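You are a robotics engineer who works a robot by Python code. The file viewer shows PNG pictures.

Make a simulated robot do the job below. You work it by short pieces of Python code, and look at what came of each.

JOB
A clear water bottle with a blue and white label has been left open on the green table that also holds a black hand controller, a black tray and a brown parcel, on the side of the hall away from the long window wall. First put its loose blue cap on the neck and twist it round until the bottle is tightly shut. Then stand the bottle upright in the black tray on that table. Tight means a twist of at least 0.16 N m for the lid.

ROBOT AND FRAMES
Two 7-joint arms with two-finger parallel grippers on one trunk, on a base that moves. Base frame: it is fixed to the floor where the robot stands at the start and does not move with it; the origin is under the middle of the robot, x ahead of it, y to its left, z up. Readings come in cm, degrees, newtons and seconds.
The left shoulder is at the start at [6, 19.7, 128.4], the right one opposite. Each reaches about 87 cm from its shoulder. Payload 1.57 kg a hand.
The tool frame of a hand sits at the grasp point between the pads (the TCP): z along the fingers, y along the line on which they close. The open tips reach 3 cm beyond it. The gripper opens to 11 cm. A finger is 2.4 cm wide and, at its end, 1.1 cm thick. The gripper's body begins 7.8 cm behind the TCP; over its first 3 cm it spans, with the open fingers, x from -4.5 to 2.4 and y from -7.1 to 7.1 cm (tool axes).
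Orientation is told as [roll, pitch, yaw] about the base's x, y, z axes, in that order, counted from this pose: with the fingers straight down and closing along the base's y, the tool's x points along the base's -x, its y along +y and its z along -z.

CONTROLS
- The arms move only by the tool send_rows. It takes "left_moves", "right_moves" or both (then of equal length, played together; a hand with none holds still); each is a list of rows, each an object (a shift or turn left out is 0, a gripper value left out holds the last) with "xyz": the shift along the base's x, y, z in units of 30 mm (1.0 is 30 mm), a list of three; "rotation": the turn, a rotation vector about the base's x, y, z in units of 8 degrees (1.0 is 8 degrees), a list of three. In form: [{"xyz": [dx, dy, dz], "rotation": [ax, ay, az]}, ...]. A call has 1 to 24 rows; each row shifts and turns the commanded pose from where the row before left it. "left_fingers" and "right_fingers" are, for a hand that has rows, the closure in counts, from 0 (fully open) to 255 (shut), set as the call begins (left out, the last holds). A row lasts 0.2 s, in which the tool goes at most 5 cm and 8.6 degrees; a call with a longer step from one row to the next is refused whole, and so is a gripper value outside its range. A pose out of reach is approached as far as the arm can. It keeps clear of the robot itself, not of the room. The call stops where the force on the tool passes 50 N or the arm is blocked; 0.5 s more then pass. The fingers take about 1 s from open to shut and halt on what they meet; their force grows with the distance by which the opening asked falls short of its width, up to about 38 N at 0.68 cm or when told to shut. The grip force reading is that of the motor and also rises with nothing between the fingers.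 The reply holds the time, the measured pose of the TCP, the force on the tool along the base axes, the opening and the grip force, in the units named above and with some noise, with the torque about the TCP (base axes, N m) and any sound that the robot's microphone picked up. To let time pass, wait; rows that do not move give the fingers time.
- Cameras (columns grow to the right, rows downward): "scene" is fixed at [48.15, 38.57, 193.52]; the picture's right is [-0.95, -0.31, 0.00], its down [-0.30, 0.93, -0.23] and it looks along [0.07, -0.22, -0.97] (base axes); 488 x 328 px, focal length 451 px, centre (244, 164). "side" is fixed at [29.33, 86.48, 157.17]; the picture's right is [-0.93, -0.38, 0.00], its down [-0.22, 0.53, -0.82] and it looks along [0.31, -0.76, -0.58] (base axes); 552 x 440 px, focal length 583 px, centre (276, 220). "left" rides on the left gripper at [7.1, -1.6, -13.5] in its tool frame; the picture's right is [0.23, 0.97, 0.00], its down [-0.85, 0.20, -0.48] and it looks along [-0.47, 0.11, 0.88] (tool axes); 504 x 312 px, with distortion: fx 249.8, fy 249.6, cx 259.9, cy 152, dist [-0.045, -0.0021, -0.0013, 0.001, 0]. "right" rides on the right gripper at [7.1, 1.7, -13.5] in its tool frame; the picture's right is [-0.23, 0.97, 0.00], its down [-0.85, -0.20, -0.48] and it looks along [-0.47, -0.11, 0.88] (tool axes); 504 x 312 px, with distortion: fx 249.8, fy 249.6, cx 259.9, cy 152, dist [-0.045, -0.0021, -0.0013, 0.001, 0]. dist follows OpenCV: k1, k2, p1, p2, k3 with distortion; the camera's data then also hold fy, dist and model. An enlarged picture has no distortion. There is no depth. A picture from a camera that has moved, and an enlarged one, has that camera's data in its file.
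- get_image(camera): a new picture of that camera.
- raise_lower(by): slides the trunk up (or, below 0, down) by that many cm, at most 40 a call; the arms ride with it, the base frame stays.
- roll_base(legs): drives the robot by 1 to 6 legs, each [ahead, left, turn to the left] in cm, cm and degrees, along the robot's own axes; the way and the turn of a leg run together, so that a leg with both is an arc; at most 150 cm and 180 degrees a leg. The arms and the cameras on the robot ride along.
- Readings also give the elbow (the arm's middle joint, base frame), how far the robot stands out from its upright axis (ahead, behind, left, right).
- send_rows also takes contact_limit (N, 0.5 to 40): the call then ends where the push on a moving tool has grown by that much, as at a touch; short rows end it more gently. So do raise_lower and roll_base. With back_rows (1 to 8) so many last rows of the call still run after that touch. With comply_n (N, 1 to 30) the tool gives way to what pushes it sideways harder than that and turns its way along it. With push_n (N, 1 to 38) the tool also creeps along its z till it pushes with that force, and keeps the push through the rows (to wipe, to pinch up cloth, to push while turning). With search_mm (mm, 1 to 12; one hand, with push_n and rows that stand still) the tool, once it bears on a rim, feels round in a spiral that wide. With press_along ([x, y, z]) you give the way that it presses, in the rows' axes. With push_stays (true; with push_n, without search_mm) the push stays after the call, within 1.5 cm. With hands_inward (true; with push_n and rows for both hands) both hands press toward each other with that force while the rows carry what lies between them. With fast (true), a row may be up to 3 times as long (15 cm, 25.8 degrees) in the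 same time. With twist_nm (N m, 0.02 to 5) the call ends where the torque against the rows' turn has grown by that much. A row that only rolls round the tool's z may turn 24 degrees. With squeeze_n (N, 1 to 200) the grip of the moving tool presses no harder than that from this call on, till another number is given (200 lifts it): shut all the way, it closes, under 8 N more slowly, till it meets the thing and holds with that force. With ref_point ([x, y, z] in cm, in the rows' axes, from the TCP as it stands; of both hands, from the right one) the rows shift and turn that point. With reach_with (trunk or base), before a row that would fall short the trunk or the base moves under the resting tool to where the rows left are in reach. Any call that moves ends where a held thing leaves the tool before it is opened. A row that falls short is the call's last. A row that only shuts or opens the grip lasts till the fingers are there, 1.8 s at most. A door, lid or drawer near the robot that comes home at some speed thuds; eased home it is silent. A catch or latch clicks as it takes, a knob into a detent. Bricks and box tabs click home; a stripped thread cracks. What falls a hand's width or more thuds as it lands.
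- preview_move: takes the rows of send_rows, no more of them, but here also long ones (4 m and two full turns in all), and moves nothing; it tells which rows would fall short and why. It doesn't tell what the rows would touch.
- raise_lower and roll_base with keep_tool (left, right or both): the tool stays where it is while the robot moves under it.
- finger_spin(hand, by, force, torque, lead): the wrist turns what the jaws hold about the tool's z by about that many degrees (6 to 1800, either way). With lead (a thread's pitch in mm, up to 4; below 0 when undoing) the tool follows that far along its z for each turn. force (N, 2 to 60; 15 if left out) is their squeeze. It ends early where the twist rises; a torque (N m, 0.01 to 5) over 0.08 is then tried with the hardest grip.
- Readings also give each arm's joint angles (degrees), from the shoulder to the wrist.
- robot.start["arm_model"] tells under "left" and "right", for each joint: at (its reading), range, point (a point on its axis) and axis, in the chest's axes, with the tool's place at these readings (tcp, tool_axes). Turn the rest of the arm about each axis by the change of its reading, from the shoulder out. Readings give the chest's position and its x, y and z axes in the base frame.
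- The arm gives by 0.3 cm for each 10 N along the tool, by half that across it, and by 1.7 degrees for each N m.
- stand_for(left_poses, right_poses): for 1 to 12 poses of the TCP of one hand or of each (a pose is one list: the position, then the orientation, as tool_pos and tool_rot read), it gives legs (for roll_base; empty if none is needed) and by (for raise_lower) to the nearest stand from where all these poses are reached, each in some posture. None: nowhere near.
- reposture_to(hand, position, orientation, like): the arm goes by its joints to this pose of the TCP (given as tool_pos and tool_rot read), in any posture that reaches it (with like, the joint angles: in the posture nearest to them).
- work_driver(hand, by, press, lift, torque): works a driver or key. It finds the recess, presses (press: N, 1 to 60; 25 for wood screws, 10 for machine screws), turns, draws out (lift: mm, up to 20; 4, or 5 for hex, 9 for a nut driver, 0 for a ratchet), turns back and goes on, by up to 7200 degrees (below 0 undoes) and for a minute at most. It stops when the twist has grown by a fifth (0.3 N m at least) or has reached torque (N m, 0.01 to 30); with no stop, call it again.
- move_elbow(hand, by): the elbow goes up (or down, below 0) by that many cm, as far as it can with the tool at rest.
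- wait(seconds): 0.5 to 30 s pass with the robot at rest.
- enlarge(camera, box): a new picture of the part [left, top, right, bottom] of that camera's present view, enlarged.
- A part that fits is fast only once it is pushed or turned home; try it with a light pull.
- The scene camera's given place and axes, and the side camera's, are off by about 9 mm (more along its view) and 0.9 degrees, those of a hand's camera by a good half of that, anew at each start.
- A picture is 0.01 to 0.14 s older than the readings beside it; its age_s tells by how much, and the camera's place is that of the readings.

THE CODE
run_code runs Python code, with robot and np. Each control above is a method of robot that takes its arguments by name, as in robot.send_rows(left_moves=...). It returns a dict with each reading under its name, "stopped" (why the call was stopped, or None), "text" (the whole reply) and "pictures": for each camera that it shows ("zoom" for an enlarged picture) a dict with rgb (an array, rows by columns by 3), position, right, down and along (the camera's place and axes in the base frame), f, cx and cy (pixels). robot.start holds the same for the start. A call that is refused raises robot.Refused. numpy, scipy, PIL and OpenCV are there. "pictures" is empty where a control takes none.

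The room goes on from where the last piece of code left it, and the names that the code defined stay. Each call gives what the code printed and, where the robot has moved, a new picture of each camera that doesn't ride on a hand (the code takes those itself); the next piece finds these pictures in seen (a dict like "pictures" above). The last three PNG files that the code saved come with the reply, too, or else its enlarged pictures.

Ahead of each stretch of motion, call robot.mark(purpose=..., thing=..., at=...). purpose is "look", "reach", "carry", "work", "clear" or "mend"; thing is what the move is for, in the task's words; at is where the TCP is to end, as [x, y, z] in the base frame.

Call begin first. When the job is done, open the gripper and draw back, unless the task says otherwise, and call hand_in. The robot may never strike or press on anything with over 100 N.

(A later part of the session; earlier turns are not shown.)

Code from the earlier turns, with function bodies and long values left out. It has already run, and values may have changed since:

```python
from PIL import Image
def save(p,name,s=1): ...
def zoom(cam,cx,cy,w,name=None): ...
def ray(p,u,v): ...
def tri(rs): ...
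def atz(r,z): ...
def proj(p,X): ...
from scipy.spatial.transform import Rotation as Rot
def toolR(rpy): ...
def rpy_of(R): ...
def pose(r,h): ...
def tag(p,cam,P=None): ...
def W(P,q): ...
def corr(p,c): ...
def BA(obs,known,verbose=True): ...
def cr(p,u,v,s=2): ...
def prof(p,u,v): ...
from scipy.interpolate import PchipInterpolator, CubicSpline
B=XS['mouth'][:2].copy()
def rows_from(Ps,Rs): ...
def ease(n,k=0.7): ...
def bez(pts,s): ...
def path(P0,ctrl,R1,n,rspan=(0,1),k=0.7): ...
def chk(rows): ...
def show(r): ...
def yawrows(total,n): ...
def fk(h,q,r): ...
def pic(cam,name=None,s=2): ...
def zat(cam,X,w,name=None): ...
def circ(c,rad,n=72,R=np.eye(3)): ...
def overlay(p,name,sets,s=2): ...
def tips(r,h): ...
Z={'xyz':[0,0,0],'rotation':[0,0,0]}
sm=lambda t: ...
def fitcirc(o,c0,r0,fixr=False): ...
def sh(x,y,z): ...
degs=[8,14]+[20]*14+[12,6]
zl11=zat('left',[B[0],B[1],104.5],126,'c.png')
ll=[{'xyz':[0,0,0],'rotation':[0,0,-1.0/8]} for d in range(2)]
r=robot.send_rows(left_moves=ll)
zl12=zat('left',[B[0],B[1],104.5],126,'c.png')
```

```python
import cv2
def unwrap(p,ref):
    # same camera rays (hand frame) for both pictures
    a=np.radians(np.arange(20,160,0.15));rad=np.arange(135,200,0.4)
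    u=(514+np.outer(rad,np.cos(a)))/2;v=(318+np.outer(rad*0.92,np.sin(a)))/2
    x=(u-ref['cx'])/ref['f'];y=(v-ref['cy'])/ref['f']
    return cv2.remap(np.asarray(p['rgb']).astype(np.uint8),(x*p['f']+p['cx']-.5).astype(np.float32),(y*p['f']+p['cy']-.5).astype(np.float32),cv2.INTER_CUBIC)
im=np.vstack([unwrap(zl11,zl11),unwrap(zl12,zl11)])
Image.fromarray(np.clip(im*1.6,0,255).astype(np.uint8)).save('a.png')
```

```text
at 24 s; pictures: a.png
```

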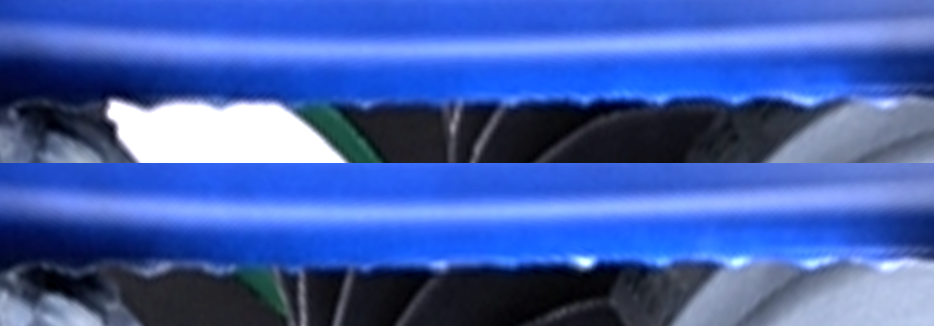

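```python
ll=[{'xyz':[0,0,0],'rotation':[0,0,-2.0/8]} for d in range(5)]
r=robot.send_rows(left_moves=ll,twist_nm=0.12);show(r)
zd13=zat('side',[B[0],B[1],104],92,'a.png');zl13=zat('left',[B[0],B[1],104.5],126);R5=pic('right','b.png')
im=np.vstack([unwrap(zl12,zl11),unwrap(zl13,zl11)])
Image.fromarray(np.clip(im*1.6,0,255).astype(np.uint8)).save('c.png')
```

```text
t: 26.7
left_tool_pos: [54.6, 9.88, 106.59]
left_tool_rot: [-0.4, 0.0, -172.7]
left_force: [-2.5, -1.1, 1.2]
left_torque: [0.42, 0.04, 0.3]
left_gripper_width: 3.04
left_grip_force: 23.1
left_joint angles: [14.2, 38.0, 39.8, 81.7, -25.4, 69.4, -144.2]
left_elbow: [27.29, 22.66, 139.41]
right_tool_pos: [54.4, 9.96, 92.21]
right_tool_rot: [-0.3, -65.2, 44.6]
right_force: [1.6, 2.9, -0.6]
right_torque: [-0.37, 0.18, -0.3]
right_gripper_width: 6.14
right_grip_force: 18.9
right_joint angles: [8.3, 61.2, 35.3, 118.1, -17.7, -46.4, -30.4]
right_elbow: [34.5, -21.81, 128.56]
left joints allow a turn about the tool's z of: [40.0, -340.0]
trunk travel left (down, up): [-65.9, 33.1]
robot x, y, heading: [-0.08, -0.07, 0.0]
stands out: [64.0, 32.1, 30.7, 29.4]
chest position: [0.29, 0.15, 116.28]
chest axes: [[1.0, 0.0, -0.0025], [0.0, 1.0, -0.0007], [0.0025, 0.0007, 1.0]]
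at 27 s; pictures: scene, side, a.png, b.png, c.png
```

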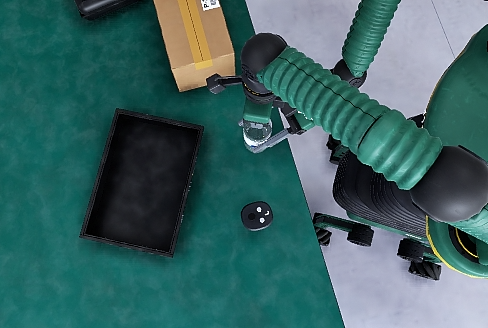

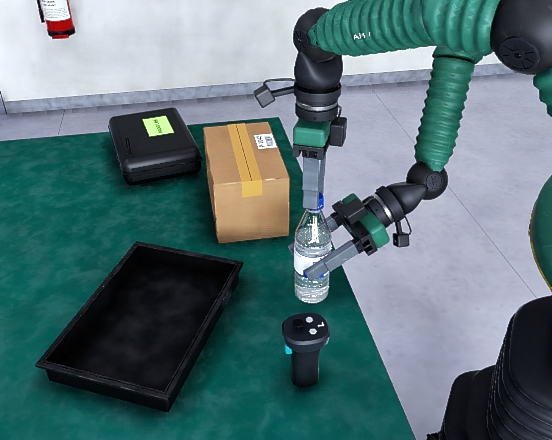

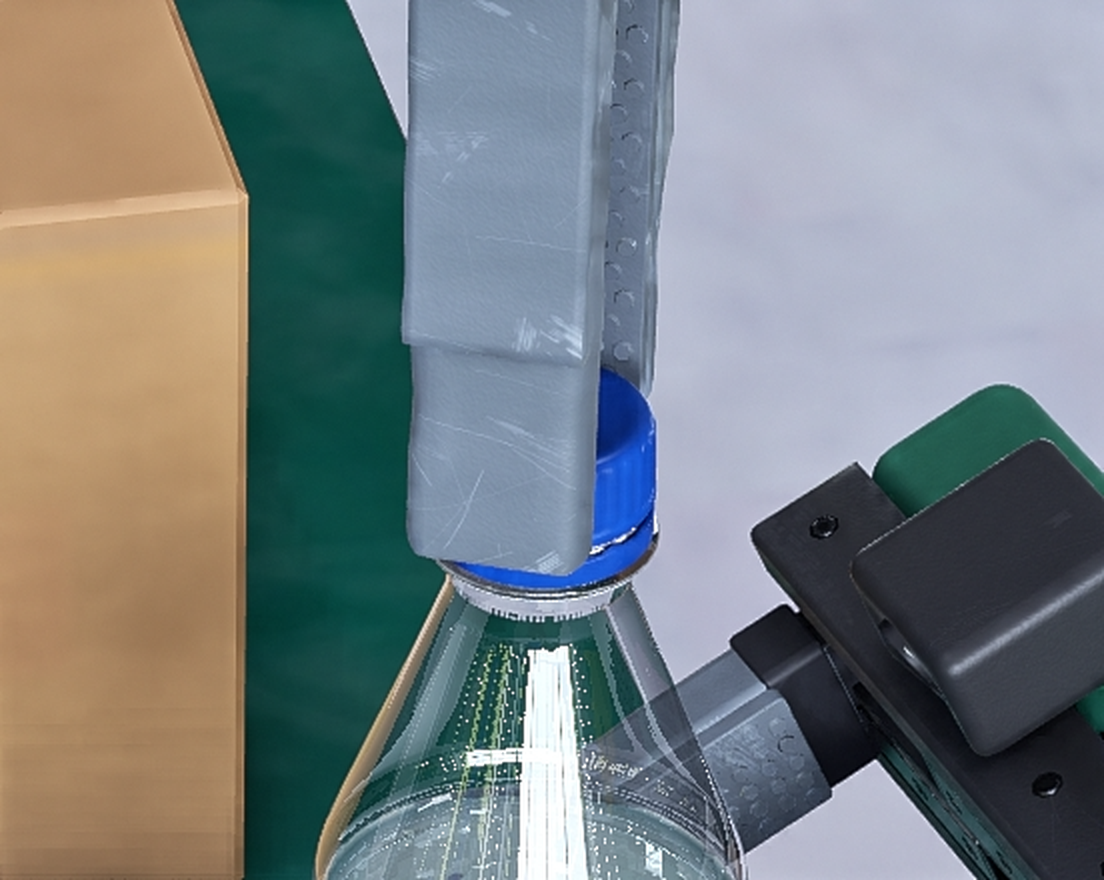

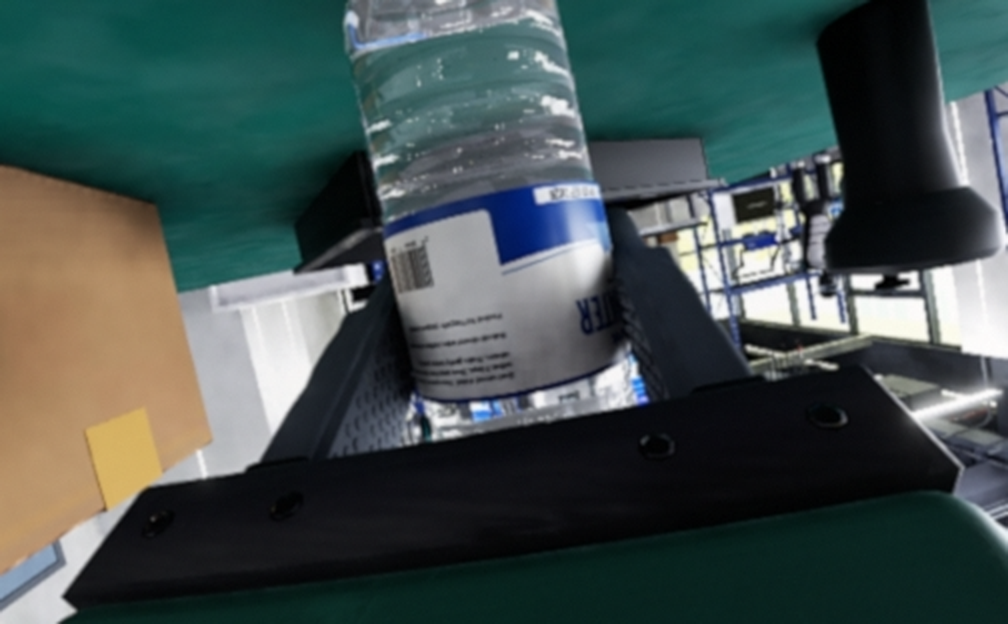

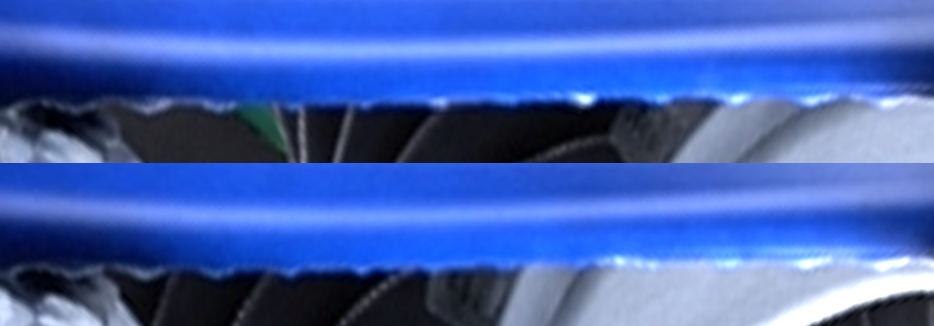

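```python
robot.mark(purpose='clear',thing='blue cap',at=[45,30,116])
r=robot.send_rows(left_moves=[Z],left_fingers=120);print(r['left_gripper_width'],r['stopped'])
if r['left_gripper_width']>4.5:
    PL=pose(r,'left')
    ll=path(PL,[PL[0]+[0,0,8],[52,16,116],[45,30,116]],toolR([0,0,-140]),10,rspan=(0.2,1));print(chk(ll),robot.preview_move(left_moves=ll)['text'])
    r=robot.send_rows(left_moves=ll,left_fingers=0);show(r)
zd14=zat('side',[B[0],B[1],103],70,'a.png');zd15=zat('side',[76,27,85],260,'b.png')
```

```text
5.86 None
(np.float64(4.03), np.float64(5.54)) every row is in reach
t: 30.4
left_tool_pos: [44.86, 30.07, 116.27]
left_tool_rot: [0.1, 0.3, -140.0]
left_force: [0.3, -0.7, -0.8]
left_torque: [-0.02, 0.01, 0.0]
left_gripper_width: 10.97
left_grip_force: 0.1
left_joint angles: [43.7, 12.0, 33.3, 96.6, -7.0, 72.9, -148.8]
left_elbow: [13.97, 24.83, 146.2]
right_tool_pos: [54.47, 9.92, 92.24]
right_tool_rot: [0.0, -65.6, 44.7]
right_force: [0.3, -0.8, -0.6]
right_torque: [-0.06, 0.05, 0.02]
right_gripper_width: 6.14
right_grip_force: 18.7
right_joint angles: [8.9, 61.6, 35.5, 118.0, -19.2, -46.3, -30.0]
right_elbow: [34.57, -22.1, 128.44]
left joints allow a turn about the tool's z of: [70.0, -330.0]
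trunk travel left (down, up): [-65.9, 33.1]
robot x, y, heading: [-0.08, -0.07, 0.0]
stands out: [59.6, 32.1, 38.3, 29.4]
chest position: [0.3, 0.06, 116.3]
chest axes: [[1.0, -0.0001, -0.0024], [0.0001, 1.0, -0.0007], [0.0024, 0.0007, 1.0]]
at 30 s; pictures: scene, side, a.png, b.png
```

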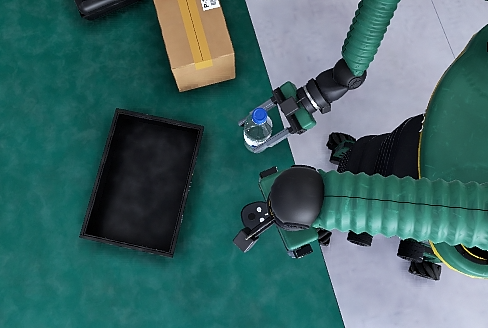

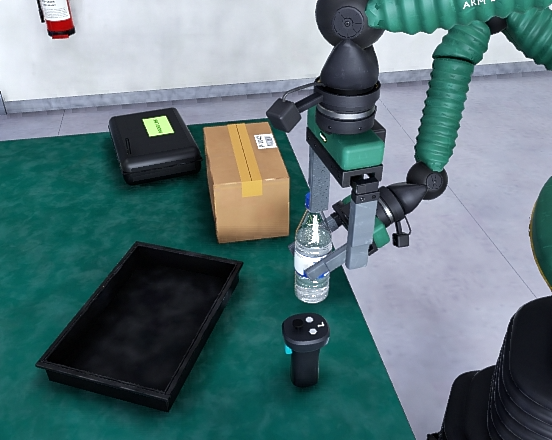

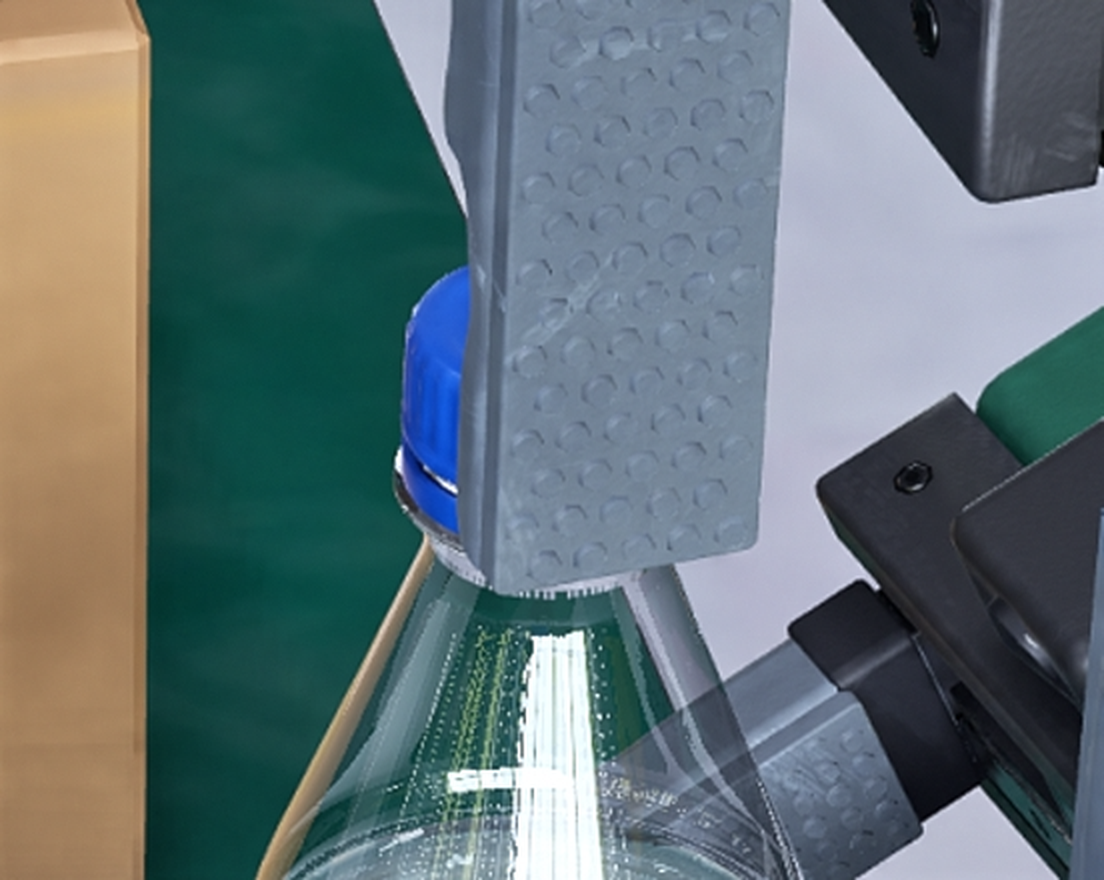

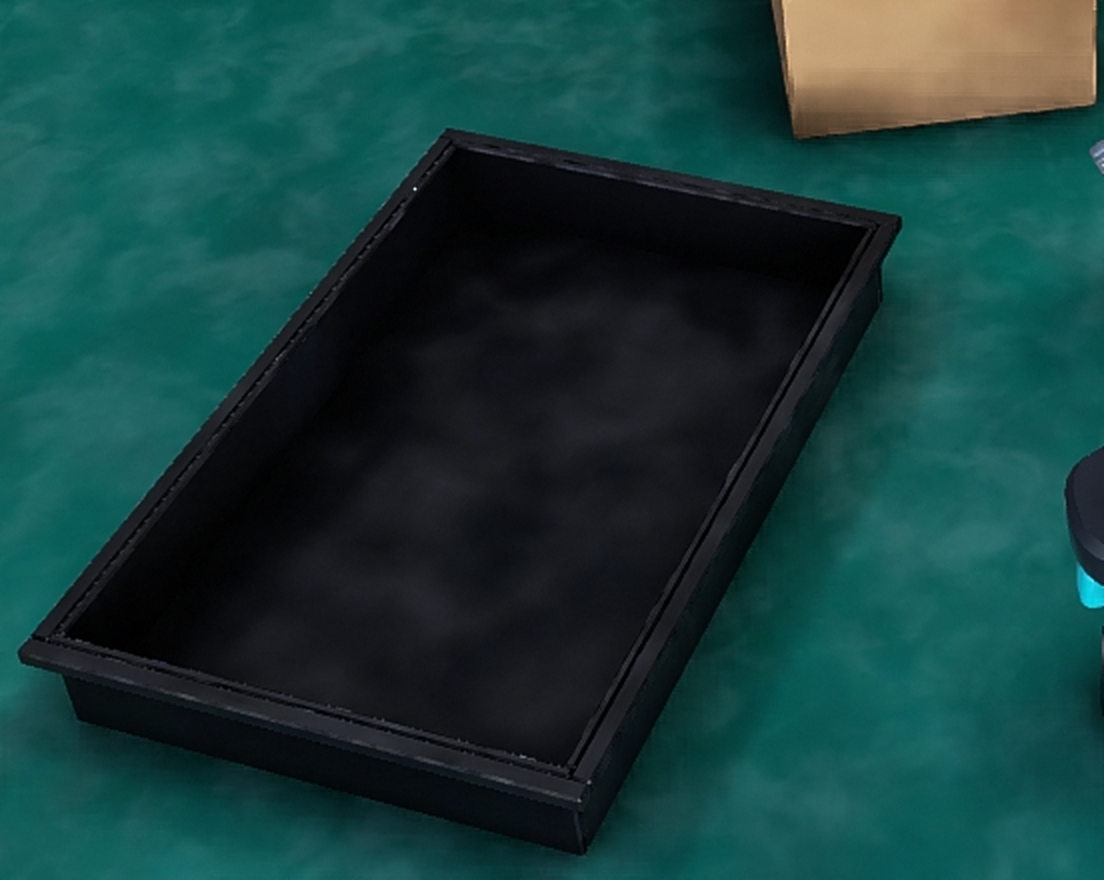

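```python
PR=pose(r,'right');T=np.array([75,22.0]);z0=PR[0][2]
n=16;i=np.arange(n+1)
z=PchipInterpolator([0,1,2,3,4,6,8,10,12,13,14,15,16],z0+np.array([0,0.7,2.2,4.0,5.6,7.4,7.9,7.7,6.6,5.4,3.9,2.5,1.6]))(i)
s=sm((i-1.5)/12)
Ps=np.c_[PR[0][:2]+s[:,None]*(T-PR[0][:2]),z]
Rs=[Rot.from_euler('z',-11*a,degrees=True).as_matrix()@PR[1] for a in s]
rr=rows_from(Ps,Rs);print(Ps.round(1),chk(rr))
pv=robot.preview_move(right_moves=rr+[sh(0,0,-1.8)])['text'];print(pv)
if pv.startswith('every'):
    robot.mark(purpose='carry',thing='water bottle',at=[75,22,92.6])
    r=robot.send_rows(right_moves=rr);show(r)
    zd16=zat('side',[75,22,94],240,'a.png');R6=pic('right','b.png');zd17=zat('side',[75,22,104.5],70,'c.png')
```

```text
[[ 54.5   9.9  92.2]
 [ 54.5   9.9  92.9]
 [ 54.6  10.   94.4]
 [ 55.4  10.4  96.2]
 [ 56.8  11.3  97.8]
 [ 58.7  12.4  98.9]
 [ 61.   13.7  99.6]
 [ 63.5  15.2 100. ]
 [ 66.   16.7 100.1]
 [ 68.5  18.2 100.1]
 [ 70.8  19.5  99.9]
 [ 72.7  20.6  99.5]
 [ 74.1  21.5  98.8]
 [ 74.9  21.9  97.6]
 [ 75.   22.   96.1]
 [ 75.   22.   94.7]
 [ 75.   22.   93.8]] (np.float64(2.97), np.float64(1.37))
every row is in reach
t: 34.9
left_tool_pos: [45.07, 30.25, 116.2]
left_tool_rot: [-0.1, 0.3, -140.1]
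left_force: [-0.9, 0.8, -0.2]
left_torque: [0.0, 0.0, 0.0]
left_gripper_width: 10.97
left_grip_force: 0.0
left_joint angles: [43.5, 12.0, 33.4, 96.5, -7.1, 73.1, -148.6]
left_elbow: [13.97, 24.83, 146.2]
right_tool_pos: [74.86, 22.15, 93.79]
right_tool_rot: [0.0, -65.3, 33.6]
right_force: [0.0, -0.5, -4.2]
right_torque: [-0.01, -0.02, 0.02]
right_gripper_width: 6.14
right_grip_force: 18.9
right_joint angles: [-21.2, 79.1, 21.9, 48.8, 9.0, -11.6, -31.7]
right_elbow: [34.5, -7.09, 118.96]
right joints allow a turn about the tool's z of: [260.0, -40.0]
trunk travel left (down, up): [-65.9, 33.1]
robot x, y, heading: [-0.08, -0.07, 0.0]
stands out: [79.9, 32.1, 38.3, 29.4]
chest position: [0.39, 0.21, 116.37]
chest axes: [[1.0, 0.0, -0.0033], [0.0, 1.0, -0.0018], [0.0033, 0.0018, 1.0]]
at 35 s; pictures: scene, side, a.png, b.png, c.png
```

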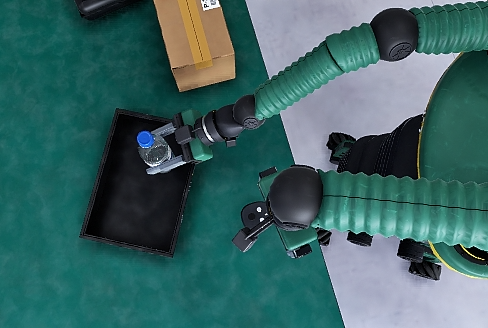

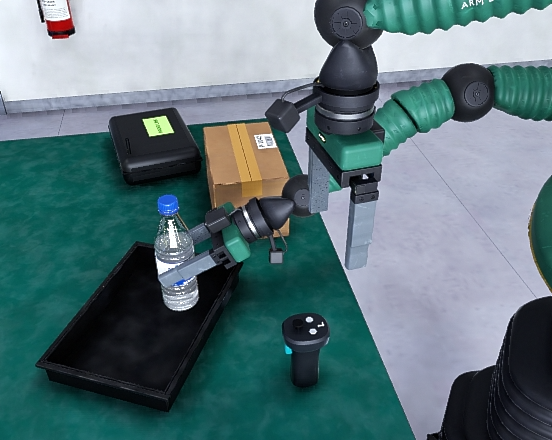

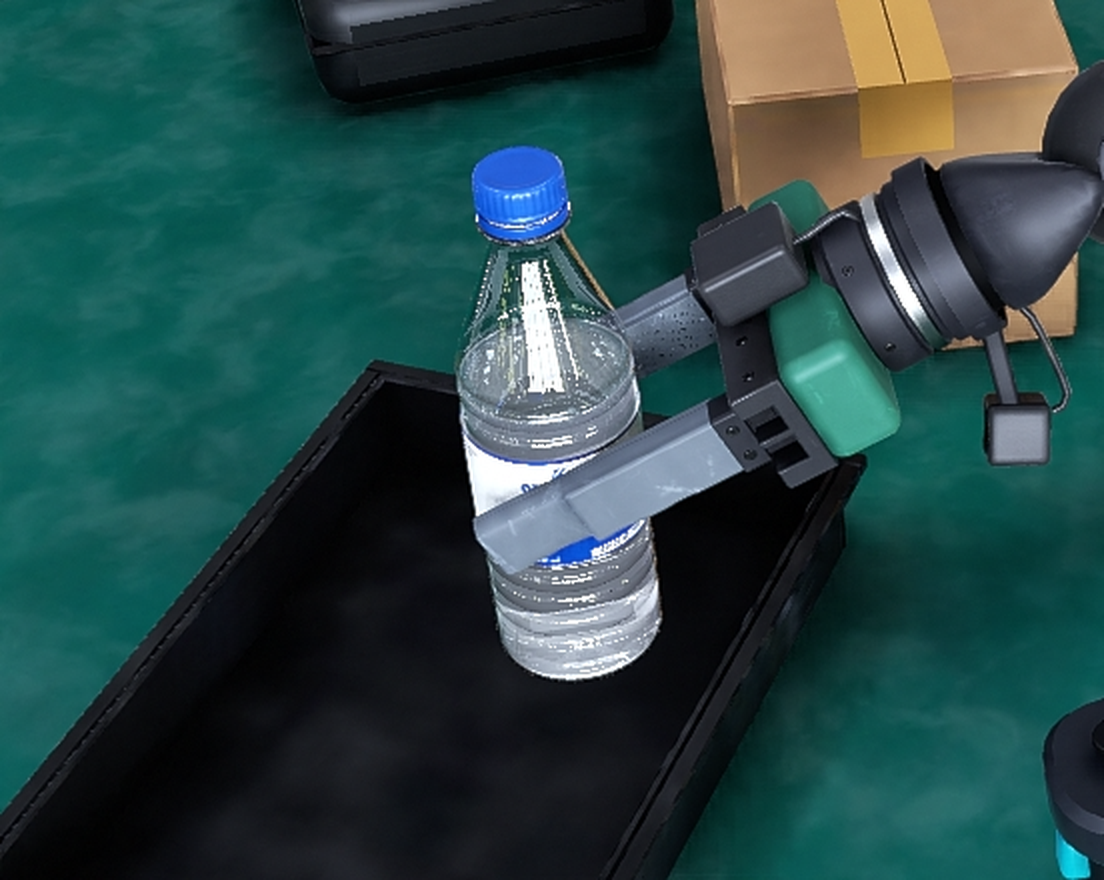

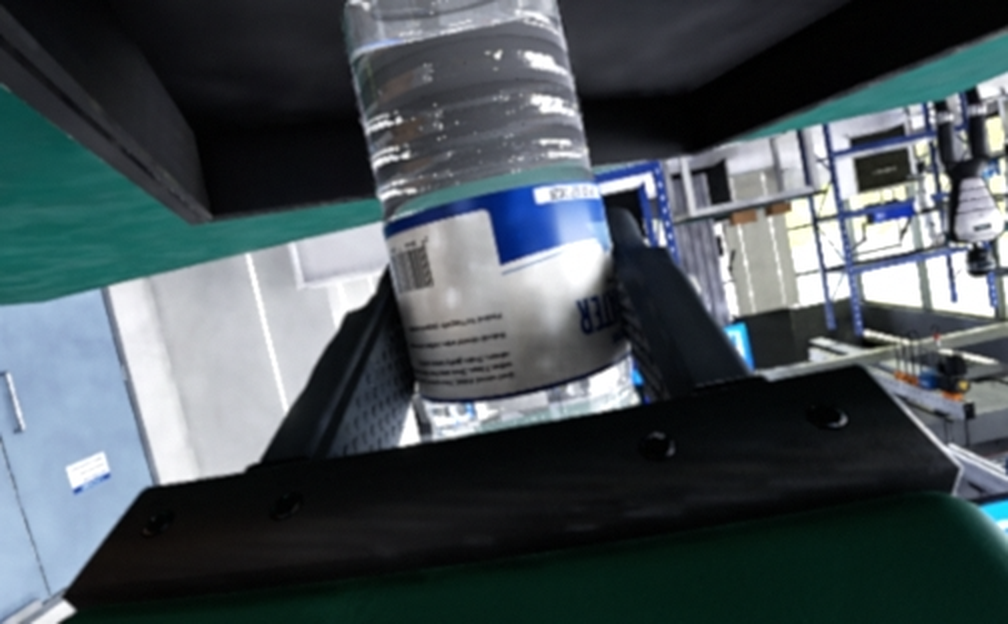

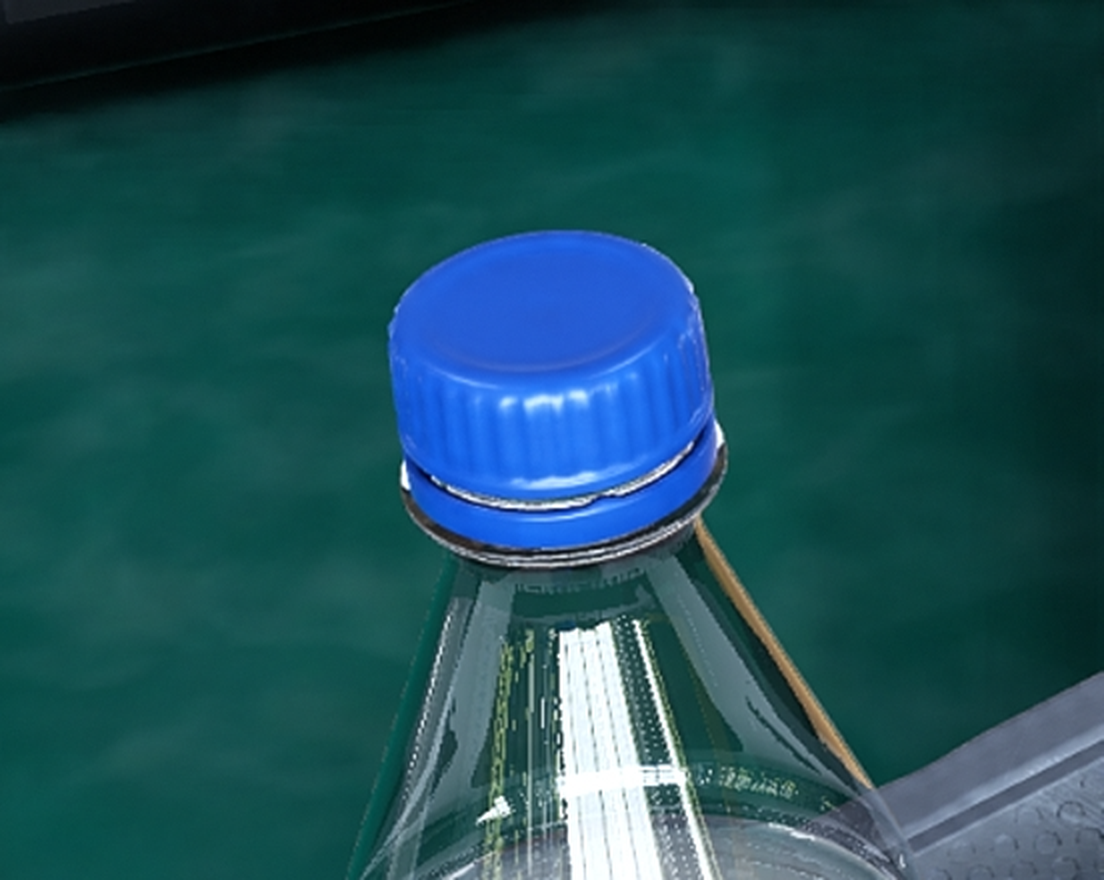

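```python
r=robot.send_rows(right_moves=[sh(0,0,-0.35)]*2+[sh(0,0,-0.17)]*7,contact_limit=4.5);show(r)
zd16=zat('side',[75,22,94],240,'a.png')
```

```text
t: 37.1
left_tool_pos: [45.04, 30.24, 116.21]
left_tool_rot: [-0.1, 0.3, -140.1]
left_force: [0.0, 0.2, -0.4]
left_torque: [0.0, -0.04, -0.04]
left_gripper_width: 10.97
left_grip_force: 0.0
left_joint angles: [43.5, 12.1, 33.4, 96.5, -7.2, 73.1, -148.6]
left_elbow: [14.21, 24.77, 146.0]
right_tool_pos: [75.03, 22.11, 92.45]
right_tool_rot: [0.0, -65.5, 33.7]
right_force: [0.5, 0.5, -1.8]
right_torque: [-0.01, -0.08, 0.01]
right_gripper_width: 6.14
right_grip_force: 19.1
right_joint angles: [-21.1, 81.5, 22.9, 46.8, 7.5, -11.8, -31.5]
right_elbow: [34.54, -7.1, 117.57]
right joints allow a turn about the tool's z of: [250.0, -40.0]
trunk travel left (down, up): [-65.9, 33.1]
robot x, y, heading: [-0.08, -0.07, 0.0]
stands out: [79.9, 32.1, 38.3, 29.4]
chest position: [0.34, 0.19, 116.37]
chest axes: [[1.0, 0.0, -0.0029], [0.0, 1.0, -0.0016], [0.0029, 0.0016, 1.0]]
stopped in row 8 (right hand): the force on the tool changed by as much as was asked; the commanded pose now lies on the row's line, as far along as the tool got
at 37 s; pictures: scene, side, a.png
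```

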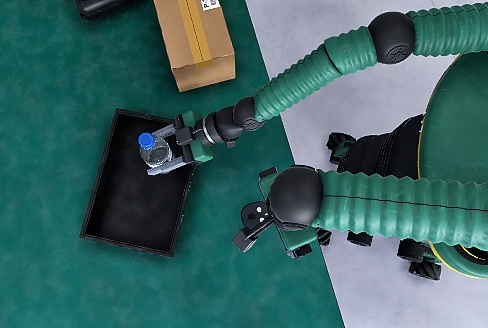

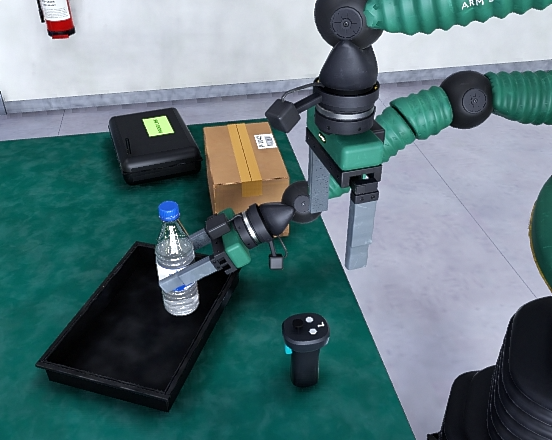

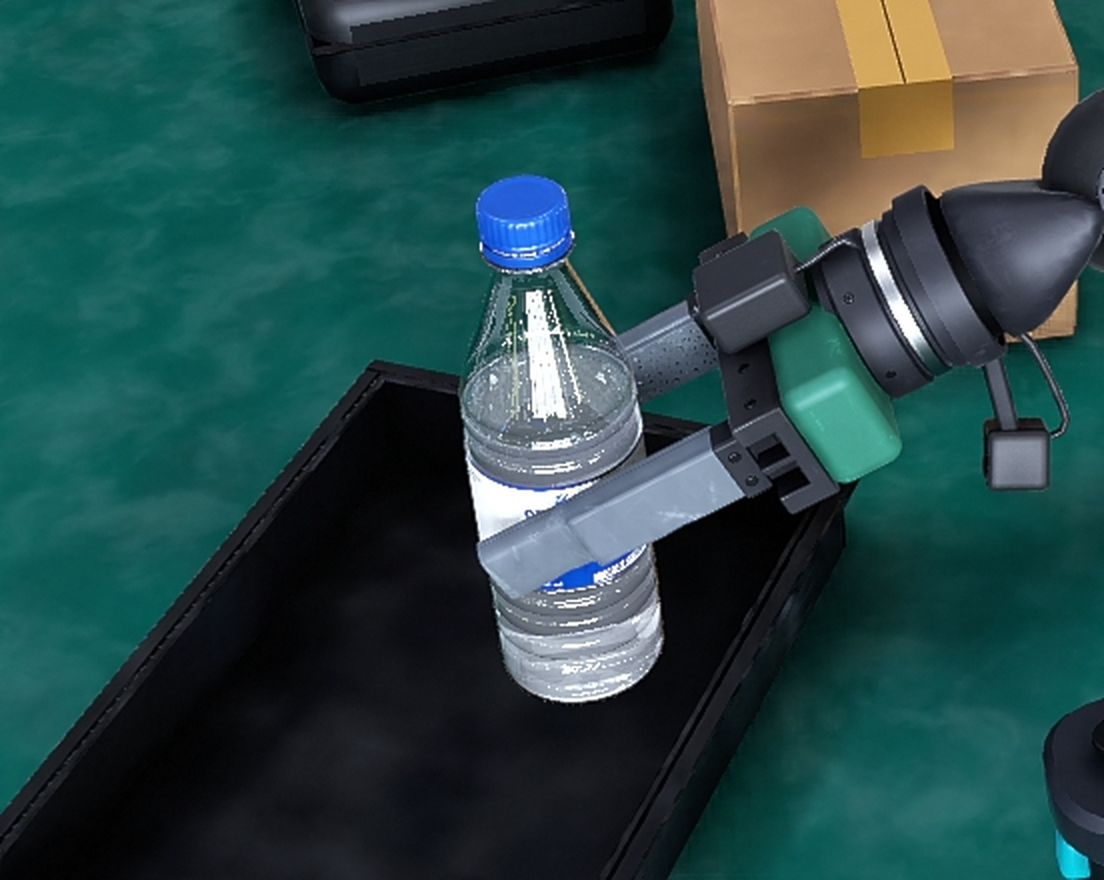

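```python
PR=pose(r,'right');tgt=PR[0]-18*PR[1][:,2]+[0,0,1.5]
robot.mark(purpose='clear',thing='water bottle',at=[float(a) for a in tgt])
r=robot.send_rows(right_moves=[Z],right_fingers=0);print(r['right_gripper_width'],r['stopped'],r['right_force'])
if r['right_gripper_width']>9.5:
    rr=path(PR,[PR[0]-9*PR[1][:,2],tgt],PR[1],8);print(chk(rr),robot.preview_move(right_moves=rr)['text'])
    r=robot.send_rows(right_moves=rr);show(r)
zd18=zat('side',[75,22,94],240,'a.png');zs18=zat('scene',[76,25,92],244,'b.png');R7=pic('right','c.png')
```

```text
10.97 None [-0.1, 0.3, 0.2]
(np.float64(3.12), np.float64(0.0)) every row is in reach
t: 40.5
left_tool_pos: [45.02, 30.24, 116.22]
left_tool_rot: [0.0, 0.3, -140.1]
left_force: [1.2, -0.5, 0.2]
left_torque: [0.05, -0.02, 0.02]
left_gripper_width: 10.97
left_grip_force: 0.1
left_joint angles: [43.5, 12.2, 33.4, 96.4, -7.2, 73.1, -148.6]
left_elbow: [14.17, 24.61, 145.97]
right_tool_pos: [61.31, 12.87, 101.48]
right_tool_rot: [-0.1, -65.3, 33.7]
right_force: [-0.7, -0.1, -0.3]
right_torque: [-0.01, 0.0, 0.03]
right_gripper_width: 10.97
right_grip_force: 0.1
right_joint angles: [-5.4, 46.7, 29.4, 108.0, 4.1, -35.5, -25.3]
right_elbow: [30.66, -15.62, 135.79]
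right joints allow a turn about the tool's z of: [230.0, -80.0]
trunk travel left (down, up): [-65.9, 33.1]
robot x, y, heading: [-0.08, -0.07, 0.0]
stands out: [67.7, 32.1, 38.3, 29.4]
chest position: [0.29, 0.09, 116.26]
chest axes: [[1.0, 0.0, -0.0023], [0.0, 1.0, -0.0011], [0.0023, 0.0011, 1.0]]
at 41 s; pictures: scene, side, a.png, b.png, c.png
```

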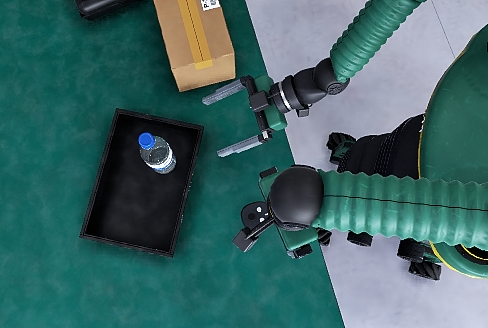

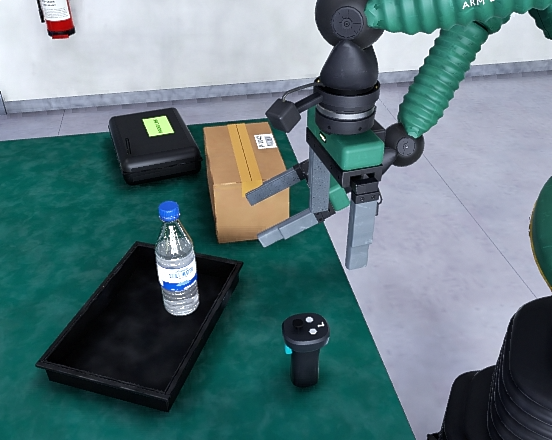

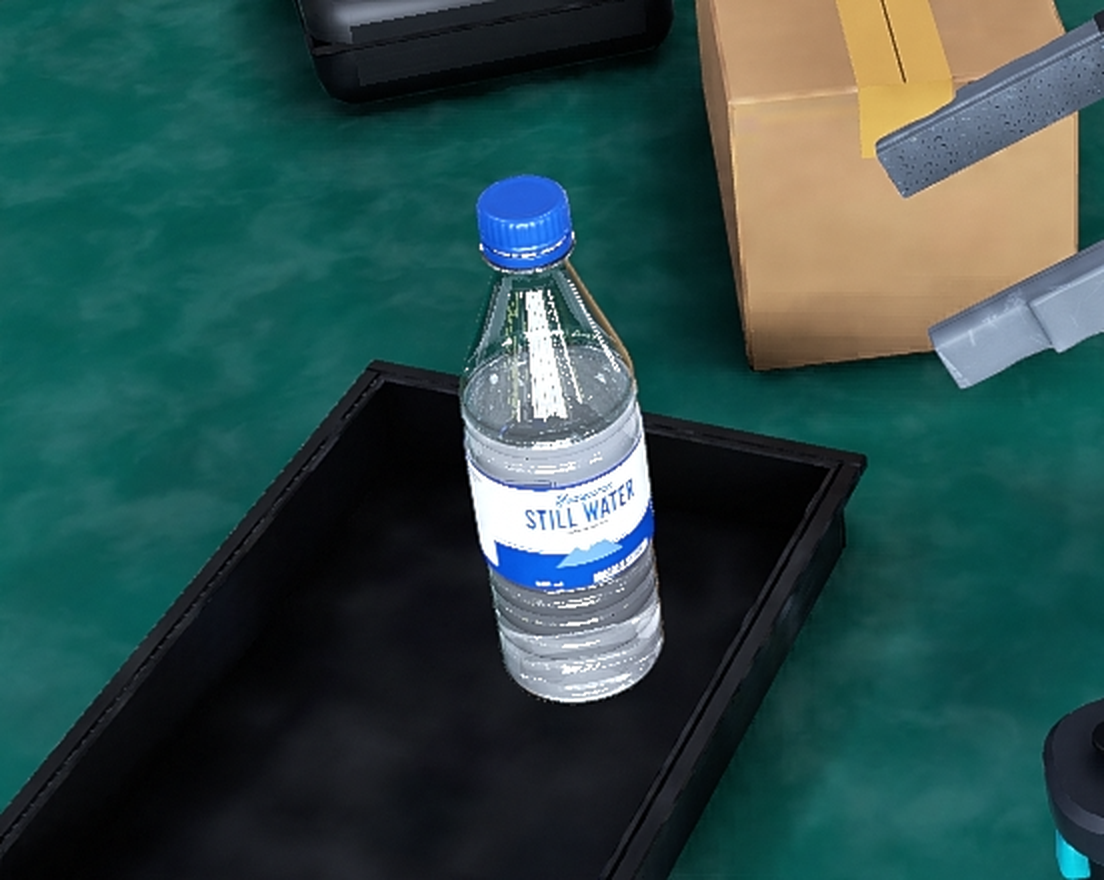

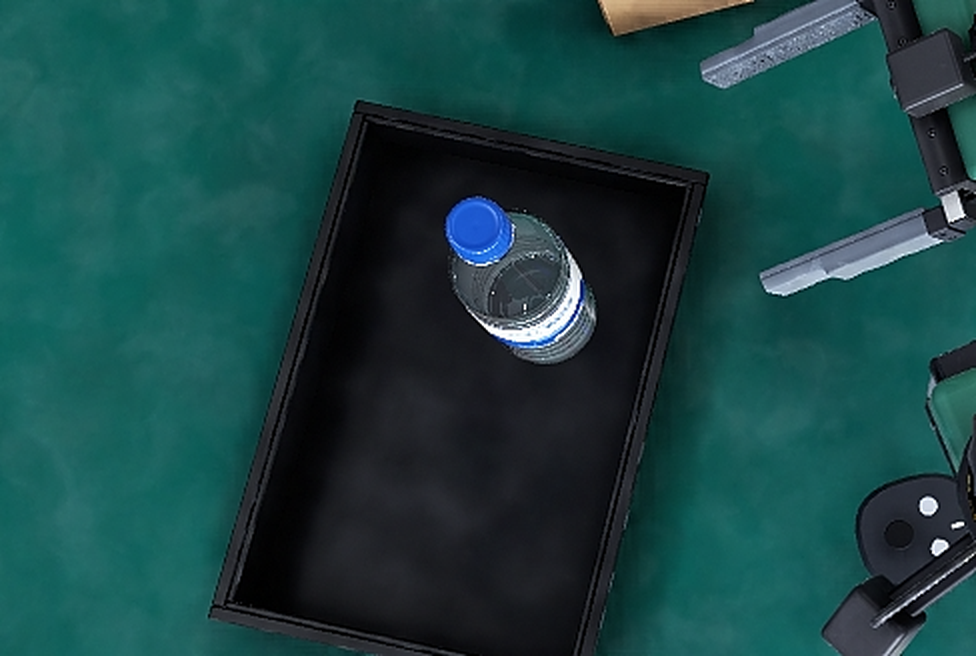

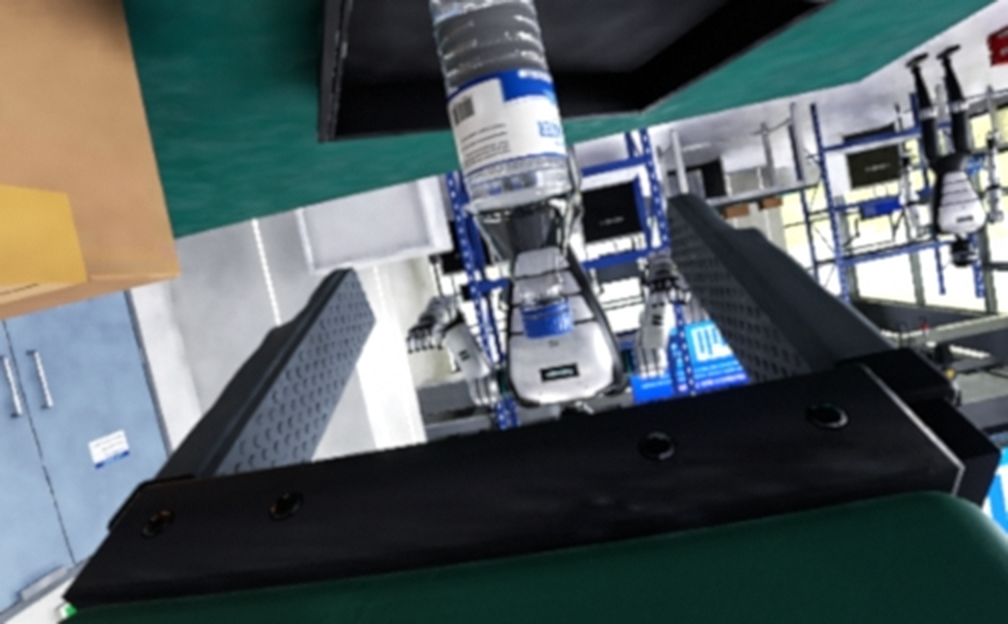

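Request:
hand_in()

```text
Handed in.
```

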